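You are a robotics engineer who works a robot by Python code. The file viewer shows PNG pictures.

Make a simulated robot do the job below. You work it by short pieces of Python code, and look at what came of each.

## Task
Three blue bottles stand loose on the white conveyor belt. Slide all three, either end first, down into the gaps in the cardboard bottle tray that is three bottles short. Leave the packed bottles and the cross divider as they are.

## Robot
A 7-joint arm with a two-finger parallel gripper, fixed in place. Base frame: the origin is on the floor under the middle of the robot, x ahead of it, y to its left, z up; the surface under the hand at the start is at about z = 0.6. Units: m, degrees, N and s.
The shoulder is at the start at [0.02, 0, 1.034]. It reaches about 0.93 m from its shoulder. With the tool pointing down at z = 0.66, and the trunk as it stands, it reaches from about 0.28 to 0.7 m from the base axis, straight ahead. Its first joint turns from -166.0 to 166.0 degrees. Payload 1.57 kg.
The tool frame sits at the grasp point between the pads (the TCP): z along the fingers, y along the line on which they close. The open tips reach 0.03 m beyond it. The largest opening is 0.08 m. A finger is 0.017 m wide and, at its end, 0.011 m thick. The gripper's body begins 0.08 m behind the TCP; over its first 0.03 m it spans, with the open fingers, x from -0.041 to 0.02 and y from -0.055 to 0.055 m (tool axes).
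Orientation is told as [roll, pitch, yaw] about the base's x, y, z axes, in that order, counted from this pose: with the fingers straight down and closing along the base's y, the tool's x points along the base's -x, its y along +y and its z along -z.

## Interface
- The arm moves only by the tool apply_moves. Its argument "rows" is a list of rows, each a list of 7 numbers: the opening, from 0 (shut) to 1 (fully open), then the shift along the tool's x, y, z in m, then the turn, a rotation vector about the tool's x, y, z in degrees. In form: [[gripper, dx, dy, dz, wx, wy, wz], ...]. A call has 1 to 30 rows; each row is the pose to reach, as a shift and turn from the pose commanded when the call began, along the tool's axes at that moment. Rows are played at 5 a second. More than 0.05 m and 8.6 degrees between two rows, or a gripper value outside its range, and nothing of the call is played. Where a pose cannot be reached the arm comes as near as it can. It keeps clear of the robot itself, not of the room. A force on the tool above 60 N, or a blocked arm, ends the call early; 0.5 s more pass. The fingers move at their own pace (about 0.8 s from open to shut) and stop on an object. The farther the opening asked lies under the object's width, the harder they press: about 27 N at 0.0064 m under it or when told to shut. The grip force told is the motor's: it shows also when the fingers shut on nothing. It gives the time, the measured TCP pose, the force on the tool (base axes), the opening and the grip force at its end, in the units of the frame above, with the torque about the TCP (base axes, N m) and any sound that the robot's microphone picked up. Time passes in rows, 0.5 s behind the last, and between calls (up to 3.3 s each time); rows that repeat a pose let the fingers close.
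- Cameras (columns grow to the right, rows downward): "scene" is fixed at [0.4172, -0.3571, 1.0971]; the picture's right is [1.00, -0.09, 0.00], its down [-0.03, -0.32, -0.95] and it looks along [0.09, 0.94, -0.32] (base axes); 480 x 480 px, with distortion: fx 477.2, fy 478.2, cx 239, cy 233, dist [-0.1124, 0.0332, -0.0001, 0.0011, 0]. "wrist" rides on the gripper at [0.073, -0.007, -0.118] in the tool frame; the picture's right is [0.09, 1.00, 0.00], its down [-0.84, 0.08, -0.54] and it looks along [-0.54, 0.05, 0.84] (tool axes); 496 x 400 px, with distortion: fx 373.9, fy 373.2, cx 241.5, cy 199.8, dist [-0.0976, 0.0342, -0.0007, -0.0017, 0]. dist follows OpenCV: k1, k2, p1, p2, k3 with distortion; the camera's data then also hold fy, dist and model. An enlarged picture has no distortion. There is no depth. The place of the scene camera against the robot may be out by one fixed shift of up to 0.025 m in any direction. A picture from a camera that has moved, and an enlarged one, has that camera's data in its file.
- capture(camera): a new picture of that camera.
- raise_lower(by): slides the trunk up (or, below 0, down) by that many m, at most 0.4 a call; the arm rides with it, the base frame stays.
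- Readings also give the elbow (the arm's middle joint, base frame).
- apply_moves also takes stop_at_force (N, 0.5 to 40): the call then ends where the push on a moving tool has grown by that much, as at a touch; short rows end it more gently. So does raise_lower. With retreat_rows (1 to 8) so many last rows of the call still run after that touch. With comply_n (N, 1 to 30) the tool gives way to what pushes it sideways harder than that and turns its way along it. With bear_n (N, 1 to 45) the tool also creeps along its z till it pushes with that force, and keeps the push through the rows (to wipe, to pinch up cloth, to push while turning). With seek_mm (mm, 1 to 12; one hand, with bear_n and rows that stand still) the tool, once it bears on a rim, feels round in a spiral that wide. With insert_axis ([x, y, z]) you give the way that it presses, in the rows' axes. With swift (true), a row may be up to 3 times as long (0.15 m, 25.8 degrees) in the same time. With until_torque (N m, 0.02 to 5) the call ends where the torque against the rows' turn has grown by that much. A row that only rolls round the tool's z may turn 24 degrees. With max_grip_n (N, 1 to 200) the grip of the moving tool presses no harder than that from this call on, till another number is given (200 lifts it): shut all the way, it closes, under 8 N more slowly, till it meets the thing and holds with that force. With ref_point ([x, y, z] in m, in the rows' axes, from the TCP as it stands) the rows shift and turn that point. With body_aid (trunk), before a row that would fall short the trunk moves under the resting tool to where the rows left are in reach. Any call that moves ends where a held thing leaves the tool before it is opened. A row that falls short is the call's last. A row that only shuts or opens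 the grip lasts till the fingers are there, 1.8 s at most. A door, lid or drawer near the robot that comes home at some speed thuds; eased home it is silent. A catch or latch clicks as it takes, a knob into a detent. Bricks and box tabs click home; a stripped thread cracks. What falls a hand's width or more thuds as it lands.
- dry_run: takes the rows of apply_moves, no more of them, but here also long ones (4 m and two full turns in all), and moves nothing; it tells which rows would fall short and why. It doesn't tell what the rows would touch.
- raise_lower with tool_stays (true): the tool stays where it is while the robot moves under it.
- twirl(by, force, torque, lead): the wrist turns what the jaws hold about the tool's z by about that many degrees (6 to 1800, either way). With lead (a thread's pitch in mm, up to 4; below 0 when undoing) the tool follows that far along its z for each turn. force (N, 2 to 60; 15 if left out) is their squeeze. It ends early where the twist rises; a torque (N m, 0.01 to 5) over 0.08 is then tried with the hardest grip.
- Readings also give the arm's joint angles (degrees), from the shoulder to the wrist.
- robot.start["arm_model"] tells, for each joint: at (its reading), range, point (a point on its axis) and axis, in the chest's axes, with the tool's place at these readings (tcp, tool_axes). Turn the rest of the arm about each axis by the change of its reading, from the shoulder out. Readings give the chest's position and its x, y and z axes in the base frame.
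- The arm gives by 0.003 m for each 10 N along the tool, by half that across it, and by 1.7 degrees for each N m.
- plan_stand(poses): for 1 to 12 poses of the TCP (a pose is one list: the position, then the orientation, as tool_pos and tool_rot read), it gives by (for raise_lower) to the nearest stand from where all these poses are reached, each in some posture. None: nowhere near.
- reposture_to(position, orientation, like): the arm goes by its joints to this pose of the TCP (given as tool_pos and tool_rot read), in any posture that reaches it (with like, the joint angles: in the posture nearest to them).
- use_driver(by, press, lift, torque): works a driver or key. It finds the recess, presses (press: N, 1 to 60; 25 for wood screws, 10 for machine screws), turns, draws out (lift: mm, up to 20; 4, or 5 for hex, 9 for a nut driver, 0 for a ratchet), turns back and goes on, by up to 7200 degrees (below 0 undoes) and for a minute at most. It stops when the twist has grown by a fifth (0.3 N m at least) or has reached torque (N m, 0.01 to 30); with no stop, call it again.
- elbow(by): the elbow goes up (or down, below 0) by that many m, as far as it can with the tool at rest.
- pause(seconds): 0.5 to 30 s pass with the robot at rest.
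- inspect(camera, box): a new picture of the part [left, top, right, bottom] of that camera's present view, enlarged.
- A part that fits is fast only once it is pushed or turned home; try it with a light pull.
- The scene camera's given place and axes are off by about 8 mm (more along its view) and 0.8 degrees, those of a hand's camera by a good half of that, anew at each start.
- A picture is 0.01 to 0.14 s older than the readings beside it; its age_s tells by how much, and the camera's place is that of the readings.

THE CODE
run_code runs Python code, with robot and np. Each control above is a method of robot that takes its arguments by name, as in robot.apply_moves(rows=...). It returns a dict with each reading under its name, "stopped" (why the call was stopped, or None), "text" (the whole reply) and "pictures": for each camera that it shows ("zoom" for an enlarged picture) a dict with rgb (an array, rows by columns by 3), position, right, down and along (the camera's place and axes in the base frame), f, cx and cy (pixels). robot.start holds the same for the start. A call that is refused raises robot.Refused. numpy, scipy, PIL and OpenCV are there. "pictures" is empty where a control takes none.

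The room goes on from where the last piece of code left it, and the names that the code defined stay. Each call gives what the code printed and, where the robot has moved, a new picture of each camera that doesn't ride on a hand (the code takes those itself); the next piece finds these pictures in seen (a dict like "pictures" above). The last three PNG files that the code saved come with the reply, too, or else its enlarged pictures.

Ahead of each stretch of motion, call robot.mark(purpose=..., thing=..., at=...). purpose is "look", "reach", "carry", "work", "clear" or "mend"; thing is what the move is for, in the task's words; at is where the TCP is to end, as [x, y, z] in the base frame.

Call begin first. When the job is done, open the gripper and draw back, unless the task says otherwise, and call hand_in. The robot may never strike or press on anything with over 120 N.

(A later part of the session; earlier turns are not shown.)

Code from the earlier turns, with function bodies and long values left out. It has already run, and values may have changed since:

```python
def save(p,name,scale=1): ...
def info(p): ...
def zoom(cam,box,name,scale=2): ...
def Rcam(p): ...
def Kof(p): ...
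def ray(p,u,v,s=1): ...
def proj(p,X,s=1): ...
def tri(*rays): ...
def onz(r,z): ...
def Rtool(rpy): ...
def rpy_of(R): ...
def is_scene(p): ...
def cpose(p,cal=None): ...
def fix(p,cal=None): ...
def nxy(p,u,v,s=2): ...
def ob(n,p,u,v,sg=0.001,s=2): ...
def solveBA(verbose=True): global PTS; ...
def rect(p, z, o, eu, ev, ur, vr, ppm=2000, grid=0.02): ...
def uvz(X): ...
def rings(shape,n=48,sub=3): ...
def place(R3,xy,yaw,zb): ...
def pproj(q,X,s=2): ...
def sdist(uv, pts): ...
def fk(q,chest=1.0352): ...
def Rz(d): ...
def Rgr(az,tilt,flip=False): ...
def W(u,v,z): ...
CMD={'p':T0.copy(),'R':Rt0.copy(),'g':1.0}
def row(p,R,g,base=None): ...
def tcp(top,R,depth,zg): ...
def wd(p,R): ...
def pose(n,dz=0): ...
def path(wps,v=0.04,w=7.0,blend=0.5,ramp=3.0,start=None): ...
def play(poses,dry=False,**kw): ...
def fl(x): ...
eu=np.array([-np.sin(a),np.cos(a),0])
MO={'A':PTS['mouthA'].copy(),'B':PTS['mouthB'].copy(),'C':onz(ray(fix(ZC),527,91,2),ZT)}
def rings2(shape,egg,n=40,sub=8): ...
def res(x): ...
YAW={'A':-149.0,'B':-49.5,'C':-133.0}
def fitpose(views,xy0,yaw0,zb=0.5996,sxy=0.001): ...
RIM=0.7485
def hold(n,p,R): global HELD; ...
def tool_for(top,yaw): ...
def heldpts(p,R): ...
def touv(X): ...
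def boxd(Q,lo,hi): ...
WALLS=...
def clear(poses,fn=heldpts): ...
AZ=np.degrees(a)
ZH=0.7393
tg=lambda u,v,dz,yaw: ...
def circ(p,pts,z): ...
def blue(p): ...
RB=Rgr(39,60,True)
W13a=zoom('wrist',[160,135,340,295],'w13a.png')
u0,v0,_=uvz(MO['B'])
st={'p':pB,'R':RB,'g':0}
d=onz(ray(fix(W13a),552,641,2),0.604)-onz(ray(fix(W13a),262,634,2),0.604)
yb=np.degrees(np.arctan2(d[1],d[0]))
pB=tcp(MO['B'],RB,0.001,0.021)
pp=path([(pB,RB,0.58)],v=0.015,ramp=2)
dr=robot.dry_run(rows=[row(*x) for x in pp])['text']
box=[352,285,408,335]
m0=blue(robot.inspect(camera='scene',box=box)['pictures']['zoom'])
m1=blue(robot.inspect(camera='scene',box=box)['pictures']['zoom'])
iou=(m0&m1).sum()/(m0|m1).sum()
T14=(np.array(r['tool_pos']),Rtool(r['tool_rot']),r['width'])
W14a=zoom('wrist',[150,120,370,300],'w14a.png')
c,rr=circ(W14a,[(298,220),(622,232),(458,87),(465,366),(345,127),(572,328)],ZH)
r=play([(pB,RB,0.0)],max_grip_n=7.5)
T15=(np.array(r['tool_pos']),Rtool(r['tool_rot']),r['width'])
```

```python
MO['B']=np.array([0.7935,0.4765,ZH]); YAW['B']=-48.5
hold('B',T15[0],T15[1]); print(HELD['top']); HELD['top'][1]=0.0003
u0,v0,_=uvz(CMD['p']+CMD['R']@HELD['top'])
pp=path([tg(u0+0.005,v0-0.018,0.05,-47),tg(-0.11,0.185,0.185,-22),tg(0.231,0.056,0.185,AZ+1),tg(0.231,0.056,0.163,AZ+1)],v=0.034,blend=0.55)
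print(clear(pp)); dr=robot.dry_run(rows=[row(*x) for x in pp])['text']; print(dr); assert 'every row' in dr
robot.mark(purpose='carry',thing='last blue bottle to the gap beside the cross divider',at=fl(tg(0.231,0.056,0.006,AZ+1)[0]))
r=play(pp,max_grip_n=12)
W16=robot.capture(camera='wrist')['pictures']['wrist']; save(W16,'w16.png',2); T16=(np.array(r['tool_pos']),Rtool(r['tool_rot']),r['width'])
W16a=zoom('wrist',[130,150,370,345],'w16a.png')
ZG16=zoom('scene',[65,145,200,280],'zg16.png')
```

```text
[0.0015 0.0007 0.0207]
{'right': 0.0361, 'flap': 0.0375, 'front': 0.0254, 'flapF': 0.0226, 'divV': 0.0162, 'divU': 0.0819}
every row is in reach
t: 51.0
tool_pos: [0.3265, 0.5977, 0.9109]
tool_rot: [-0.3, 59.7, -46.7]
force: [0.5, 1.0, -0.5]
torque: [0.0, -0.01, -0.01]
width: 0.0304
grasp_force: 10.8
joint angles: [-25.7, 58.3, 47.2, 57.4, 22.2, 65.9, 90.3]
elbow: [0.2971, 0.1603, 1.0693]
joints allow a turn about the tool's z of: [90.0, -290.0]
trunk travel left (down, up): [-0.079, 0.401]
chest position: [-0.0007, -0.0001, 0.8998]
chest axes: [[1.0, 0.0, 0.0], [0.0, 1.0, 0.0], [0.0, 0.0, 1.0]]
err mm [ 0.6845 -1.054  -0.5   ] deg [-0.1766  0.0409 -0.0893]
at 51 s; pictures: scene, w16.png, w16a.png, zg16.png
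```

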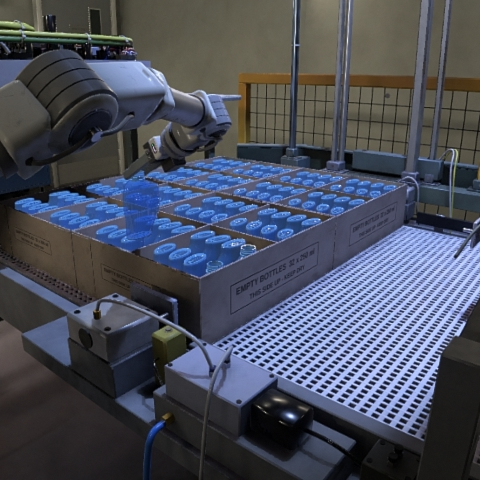

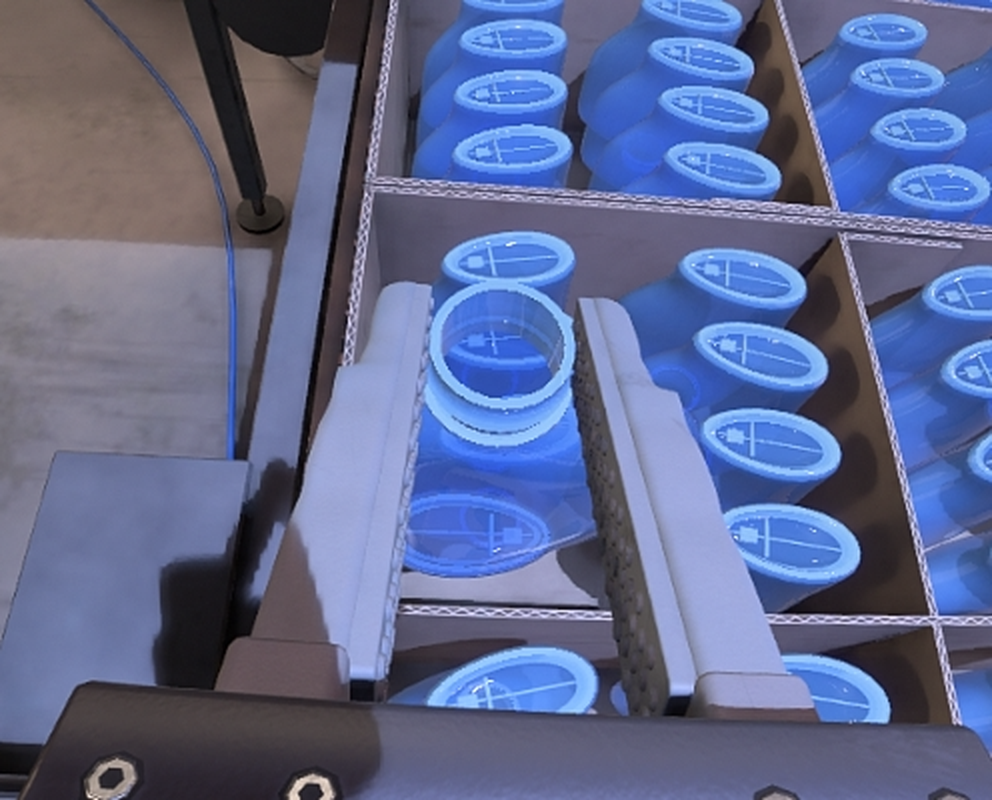

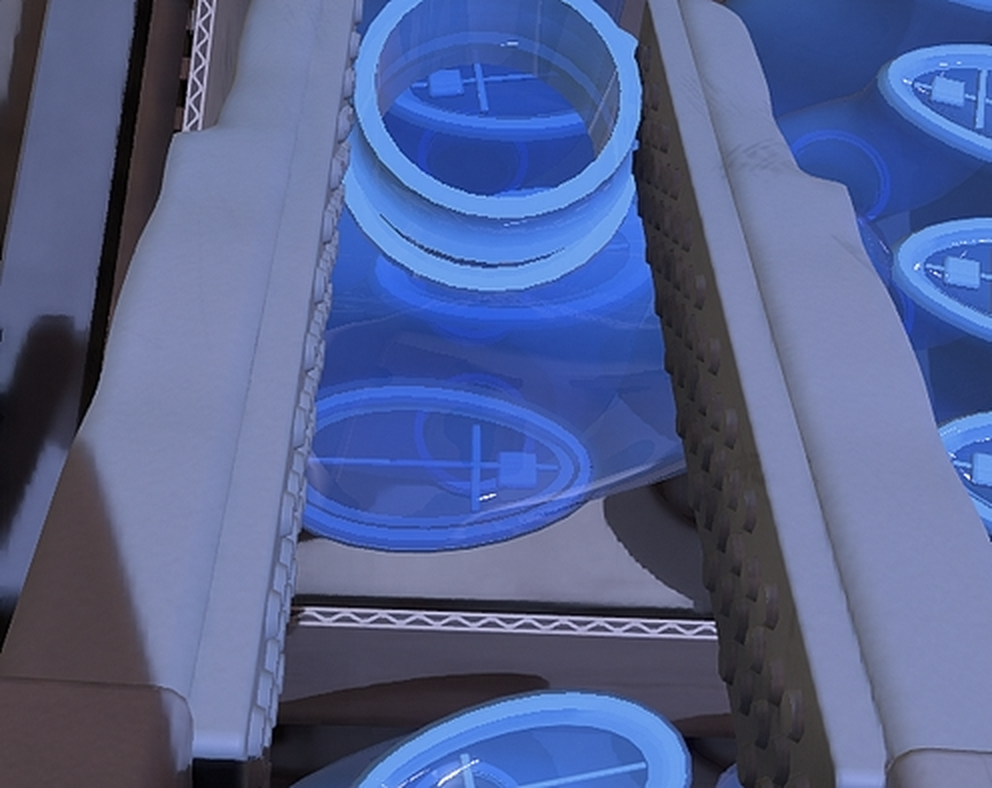

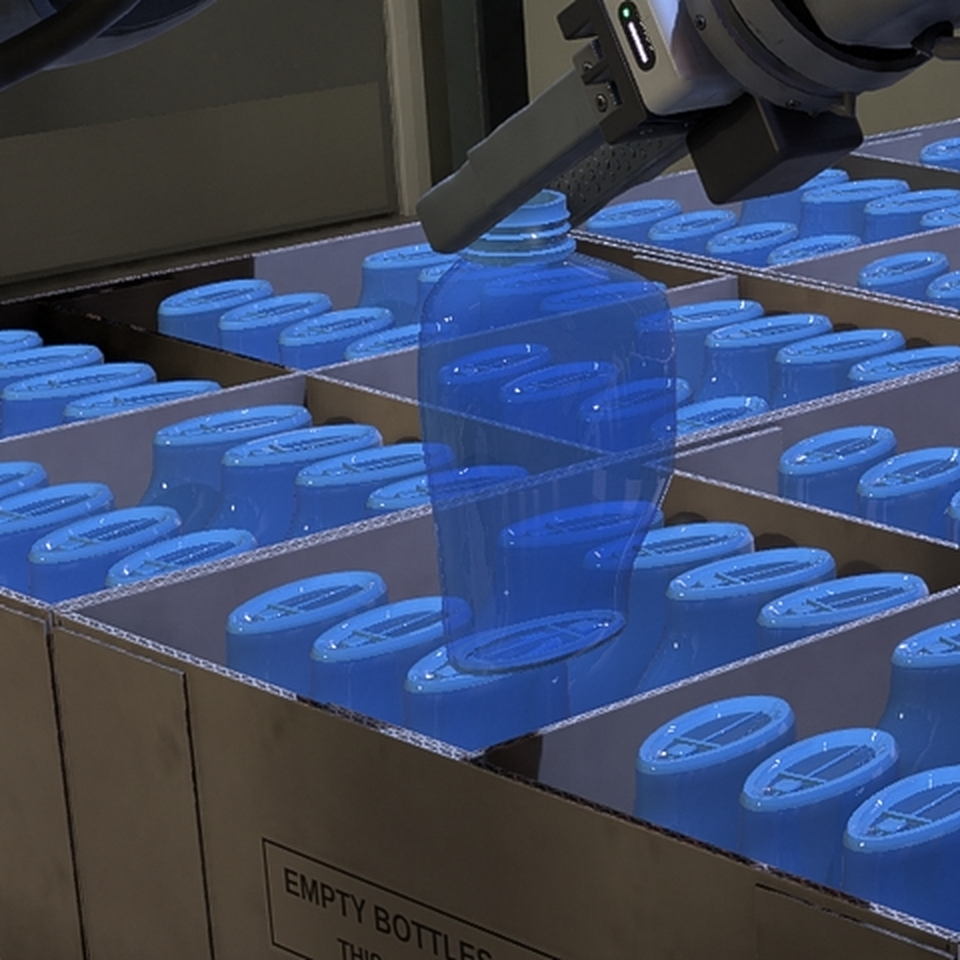

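```python
q=fix(W16a)
for n,pt,z in [('div in',(310,606),RIM),('div in',(710,622),RIM),('front in',(205,125),RIM),('held axis',(312,459),0.767),('held axis',(558,467),0.767),('held base',(434,463),0.7655),('nb edge',(480,326),0.741),('nb neck',(478,432),0.603)]:
    print(n,uvz(onz(ray(q,*pt,2),z)))
for n,pt,z in [('pk4',(790,543),0.7425),('cross',(937,620),RIM),('cornerL',(367,191),RIM)]: print(n,uvz(onz(ray(fix(W16),*pt,2),z)))
print('held top',uvz(T16[0]+T16[1]@HELD['top']))
X,e=tri(ray(fix(ZG16),537,640,2),ray(q,434,463,2)); print('base tri',uvz(X),e)
def handpts(p,R,w=0.031):
    zz=np.linspace(-0.08,0.03,221)
    F=np.vstack([np.c_[np.full_like(zz,x),np.full_like(zz,y),zz] for x in(-0.0088,0.0088) for y in(-w/2-0.013,-w/2,w/2,w/2+0.013)])
    return p+F@R.T
for dz in (0.0033,0.005,0.006,0.007,0.008,0.01):
    p_,R_,_=tg(0.233,0.056,dz,AZ+2.5); Q=touv(handpts(p_,R_,0.04))
    print(dz,'finger-divider',round(boxd(Q,*WALLS['divV']),4),'block',uvz(p_+R_@np.array([-0.041,0,-0.08])))
```

```text
div in [0.2058 0.0331 0.7485]
div in [0.2055 0.1104 0.7485]
front in [0.3098 0.0028 0.7485]
held axis [0.2291 0.0323 0.767 ]
held axis [0.2295 0.0786 0.767 ]
held base [0.2298 0.0552 0.7655]
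nb edge [0.2679 0.0653 0.741 ]
nb neck [0.289  0.0755 0.603 ]
pk4 [0.237  0.1914 0.7425]
cross [0.2042 0.2474 0.7485]
cornerL [ 0.4089 -0.0011  0.7485]
held top [0.2298 0.0557 0.9018]
base tri [0.2305 0.0548 0.7646] [0.0006151179153188235, 0.0006151179153189159]
0.0033 finger-divider 0.0 block [0.1246 0.0557 0.7565]
0.005 finger-divider 0.0001 block [0.1246 0.0557 0.7582]
0.006 finger-divider 0.0008 block [0.1246 0.0557 0.7592]
0.007 finger-divider 0.0016 block [0.1246 0.0557 0.7602]
0.008 finger-divider 0.0025 block [0.1246 0.0557 0.7612]
0.01 finger-divider 0.0042 block [0.1246 0.0557 0.7632]
at 51 s; pictures: none, as the robot has not moved
```

```python
pp=path([tg(0.2335,0.056,0.145,AZ+2.5),tg(0.2335,0.056,0.025,AZ+2.5)],v=0.018,ramp=2.5,blend=0.3)
print(clear(pp)); dr=robot.dry_run(rows=[row(*x) for x in pp+[tg(0.234,0.056,0.006,AZ+2.5)]])['text']; print(dr); assert 'every row' in dr
r=play(pp)
act=uvz(np.array(r['tool_pos'])+Rtool(r['tool_rot'])@HELD['top']); print('top',act)
if r['stopped'] is None and abs(act[0]-0.2335)<0.003:
    dzB=0.0072-np.clip(act[2]-ZH-0.025,-0.002,0.0005)
    r=play(path([tg(0.2345,0.056,dzB,AZ+2.5)],v=0.005,ramp=1.5),stop_at_force=2.5)
    print('top',uvz(np.array(r['tool_pos'])+Rtool(r['tool_rot'])@HELD['top']))
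W17=robot.capture(camera='wrist')['pictures']['wrist']; save(W17,'w17.png',2)
ZG17=zoom('scene',[85,185,195,295],'zg17.png')
```

```text
{'right': 0.2123, 'flap': 0.231, 'front': 0.0162, 'flapF': 0.0128, 'divV': 0.009, 'divU': 0.1287}
every row is in reach
t: 53.5
tool_pos: [0.3248, 0.602, 0.7749]
tool_rot: [-0.2, 59.5, -45.2]
force: [0.6, -0.7, -1.0]
torque: [-0.04, 0.0, 0.01]
width: 0.0304
grasp_force: 10.4
joint angles: [-25.8, 70.1, 46.4, 60.0, 19.6, 58.9, 80.0]
elbow: [0.3209, 0.1728, 0.9984]
joints allow a turn about the tool's z of: [100.0, -290.0]
trunk travel left (down, up): [-0.079, 0.401]
chest position: [-0.0007, -0.0001, 0.8995]
chest axes: [[1.0, 0.0, 0.0], [0.0, 1.0, 0.0], [0.0, 0.0, 1.0]]
err mm [0.4029 1.1472 1.5   ] deg [-0.2837 -0.1405 -0.1758]
top [0.234  0.0571 0.7657]
t: 55.1
tool_pos: [0.3238, 0.6013, 0.7553]
tool_rot: [-0.2, 59.5, -45.2]
force: [0.3, -0.3, -0.2]
torque: [-0.01, -0.04, 0.0]
width: 0.0304
grasp_force: 10.9
joint angles: [-26.1, 71.8, 46.0, 59.6, 19.5, 58.2, 78.7]
elbow: [0.3212, 0.1731, 0.9873]
joints allow a turn about the tool's z of: [110.0, -280.0]
trunk travel left (down, up): [-0.079, 0.401]
chest position: [-0.0007, -0.0001, 0.8995]
chest axes: [[1.0, 0.0, 0.0], [0.0, 1.0, 0.0], [0.0, 0.0, 1.0]]
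err mm [ 0.1119 -0.258   0.2   ] deg [-0.2837 -0.1405 -0.1758]
top [0.2342 0.0559 0.7461]
at 55 s; pictures: scene, w17.png, zg17.png
```

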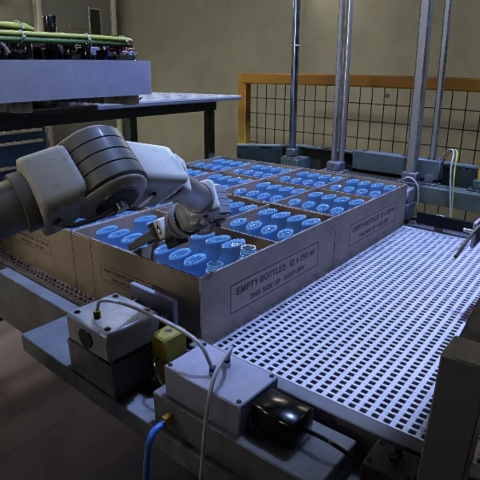

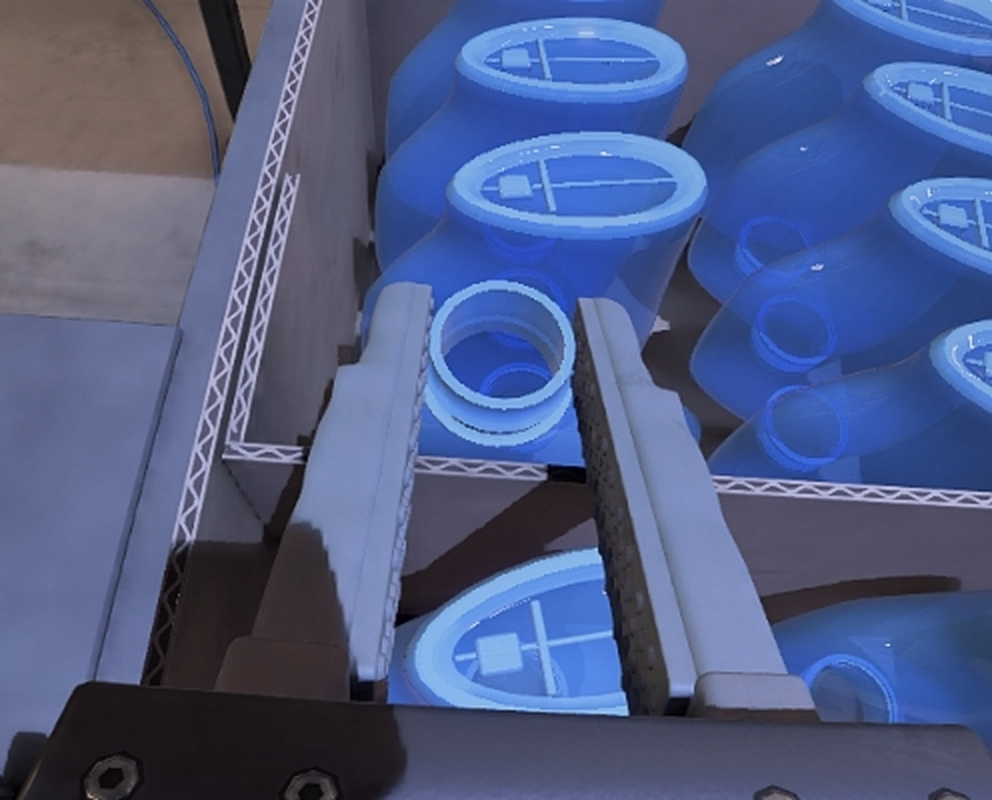

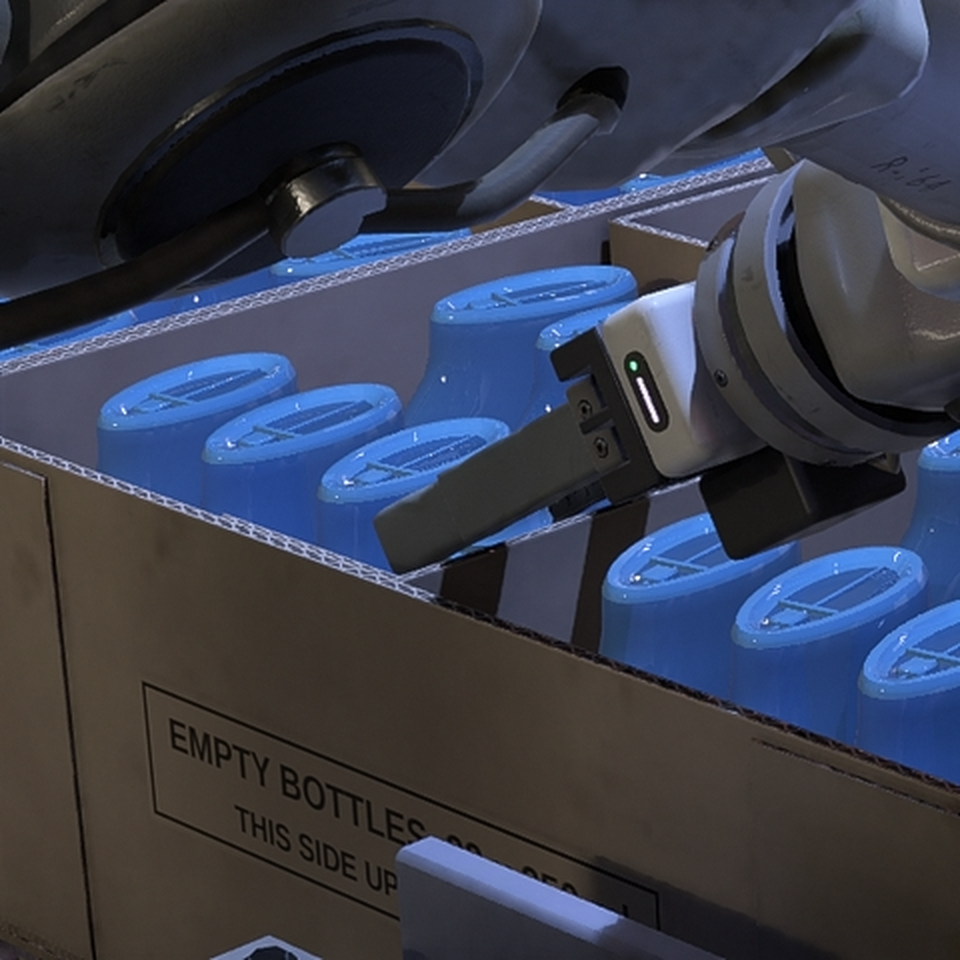

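```python
p_,R_=CMD['p'].copy(),CMD['R']; g=0.52
end=p_+[0,0,0.19]-0.04*eu
pp=[(p_,R_,g)]+path([(p_+[0,0,0.045],R_,g),(end,R_,1.0)],v=0.03,ramp=2.5,blend=0.4,start={'p':p_,'R':R_,'g':g})
dr=robot.dry_run(rows=[row(*x) for x in pp])['text']; print(dr); assert 'every row' in dr
robot.mark(purpose='clear',thing='last blue bottle in its gap',at=fl(end))
r=play(pp)
W18=robot.capture(camera='wrist')['pictures']['wrist']; save(W18,'w18.png',2)
Z1e=zoom('scene',[135,195,295,355],'z1e.png')
Z2e=zoom('scene',[60,165,220,325],'z2e.png')
```

```text
every row is in reach
t: 58.1
tool_pos: [0.3518, 0.5732, 0.9446]
tool_rot: [0.1, 59.8, -44.9]
force: [-0.1, -0.3, 0.1]
torque: [0.02, 0.0, 0.02]
width: 0.0788
grasp_force: 0.1
joint angles: [-23.9, 58.2, 48.4, 51.6, 20.6, 73.8, 91.8]
elbow: [0.2986, 0.1531, 1.0683]
joints allow a turn about the tool's z of: [90.0, -290.0]
trunk travel left (down, up): [-0.079, 0.401]
chest position: [-0.0007, -0.0001, 0.9001]
chest axes: [[1.0, 0.0, 0.0], [0.0, 1.0, 0.0], [0.0, 0.0, 1.0]]
err mm [-0.2456 -0.1471 -0.5   ] deg [ 0.0356 -0.0355 -0.1349]
at 58 s; pictures: scene, w18.png, z1e.png, z2e.png
```

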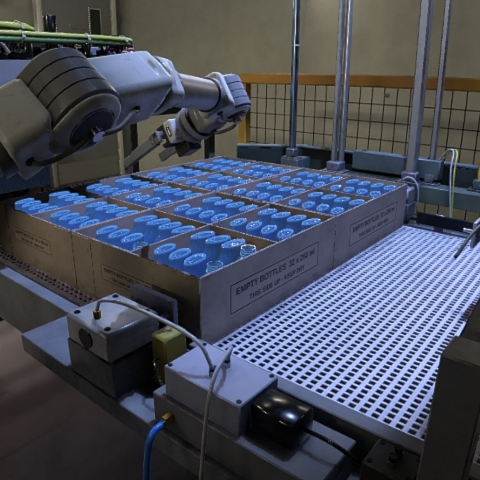

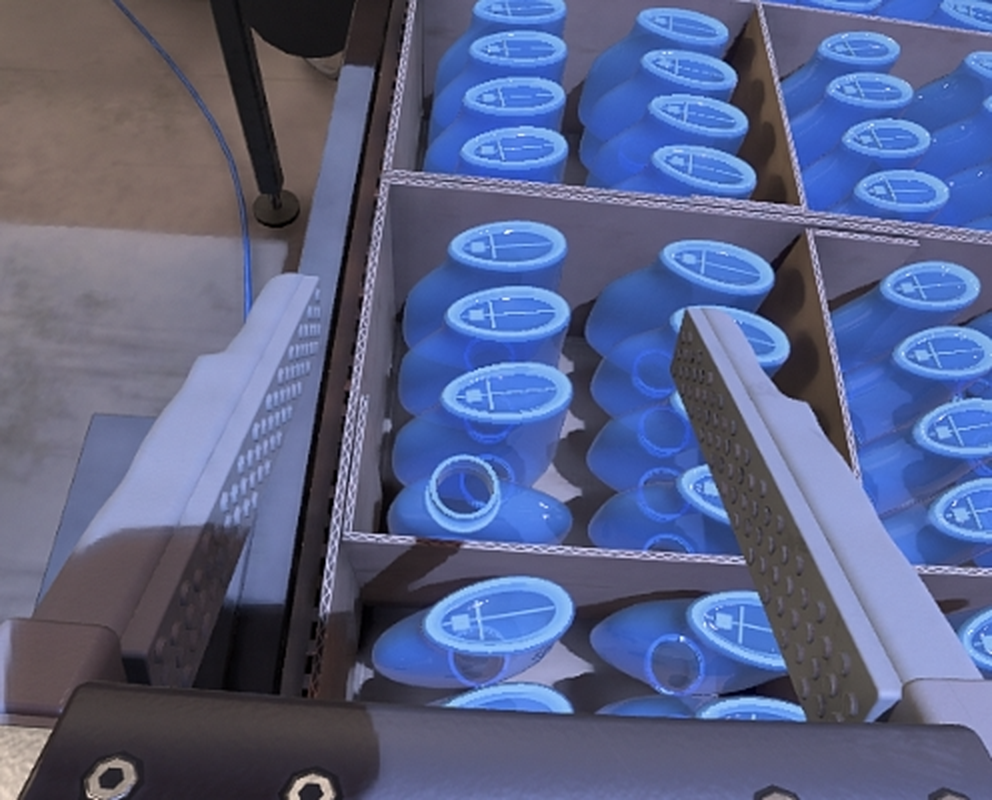

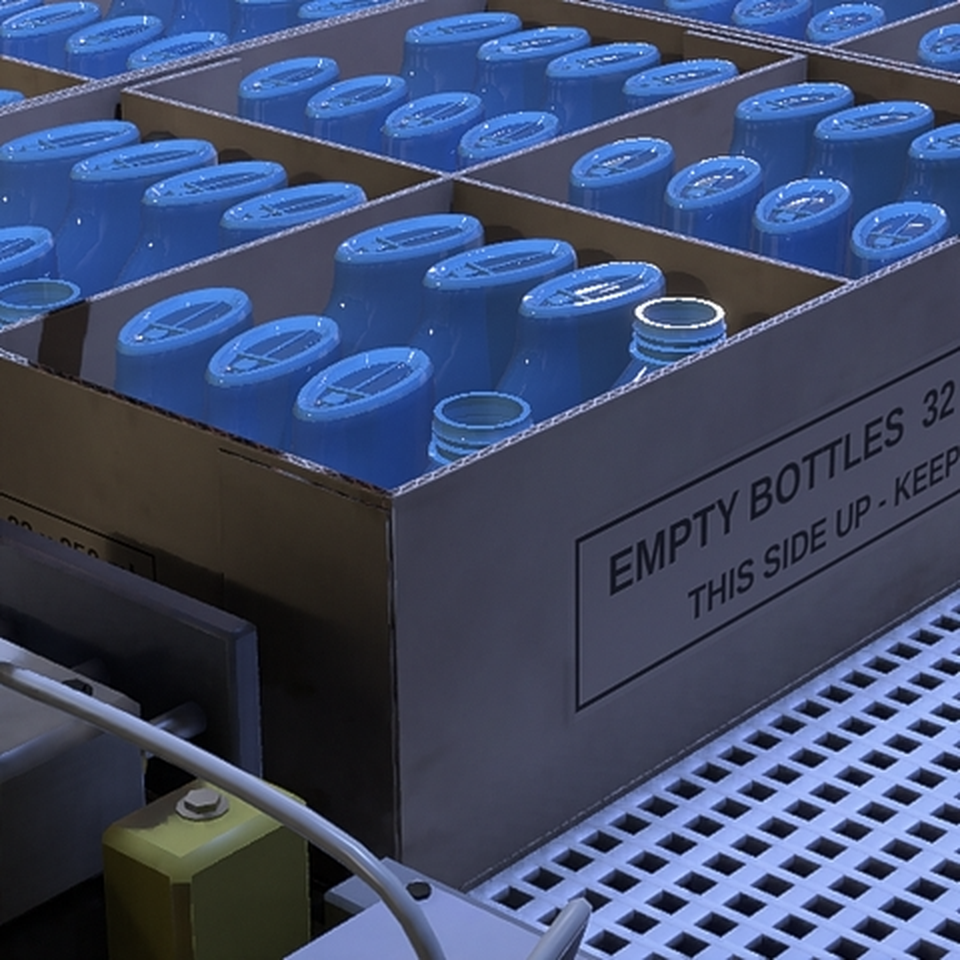

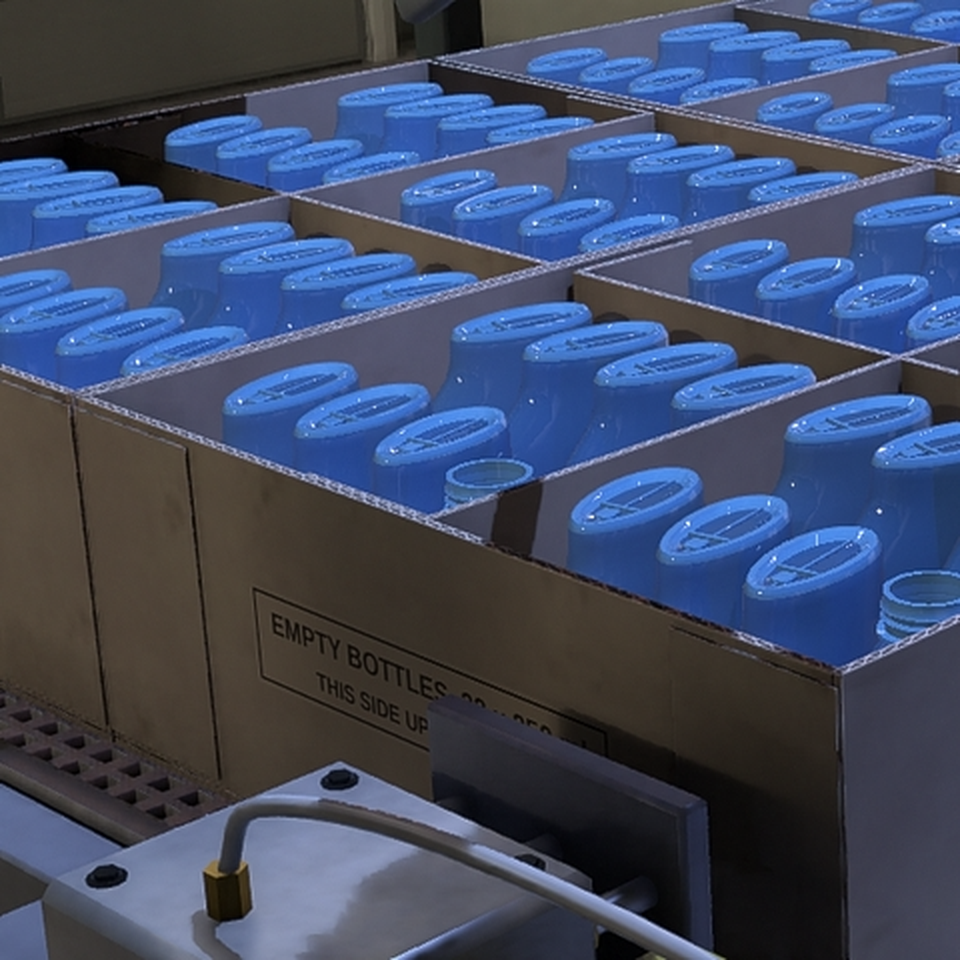

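Request:
hand_in()

```text
Handed in.
```

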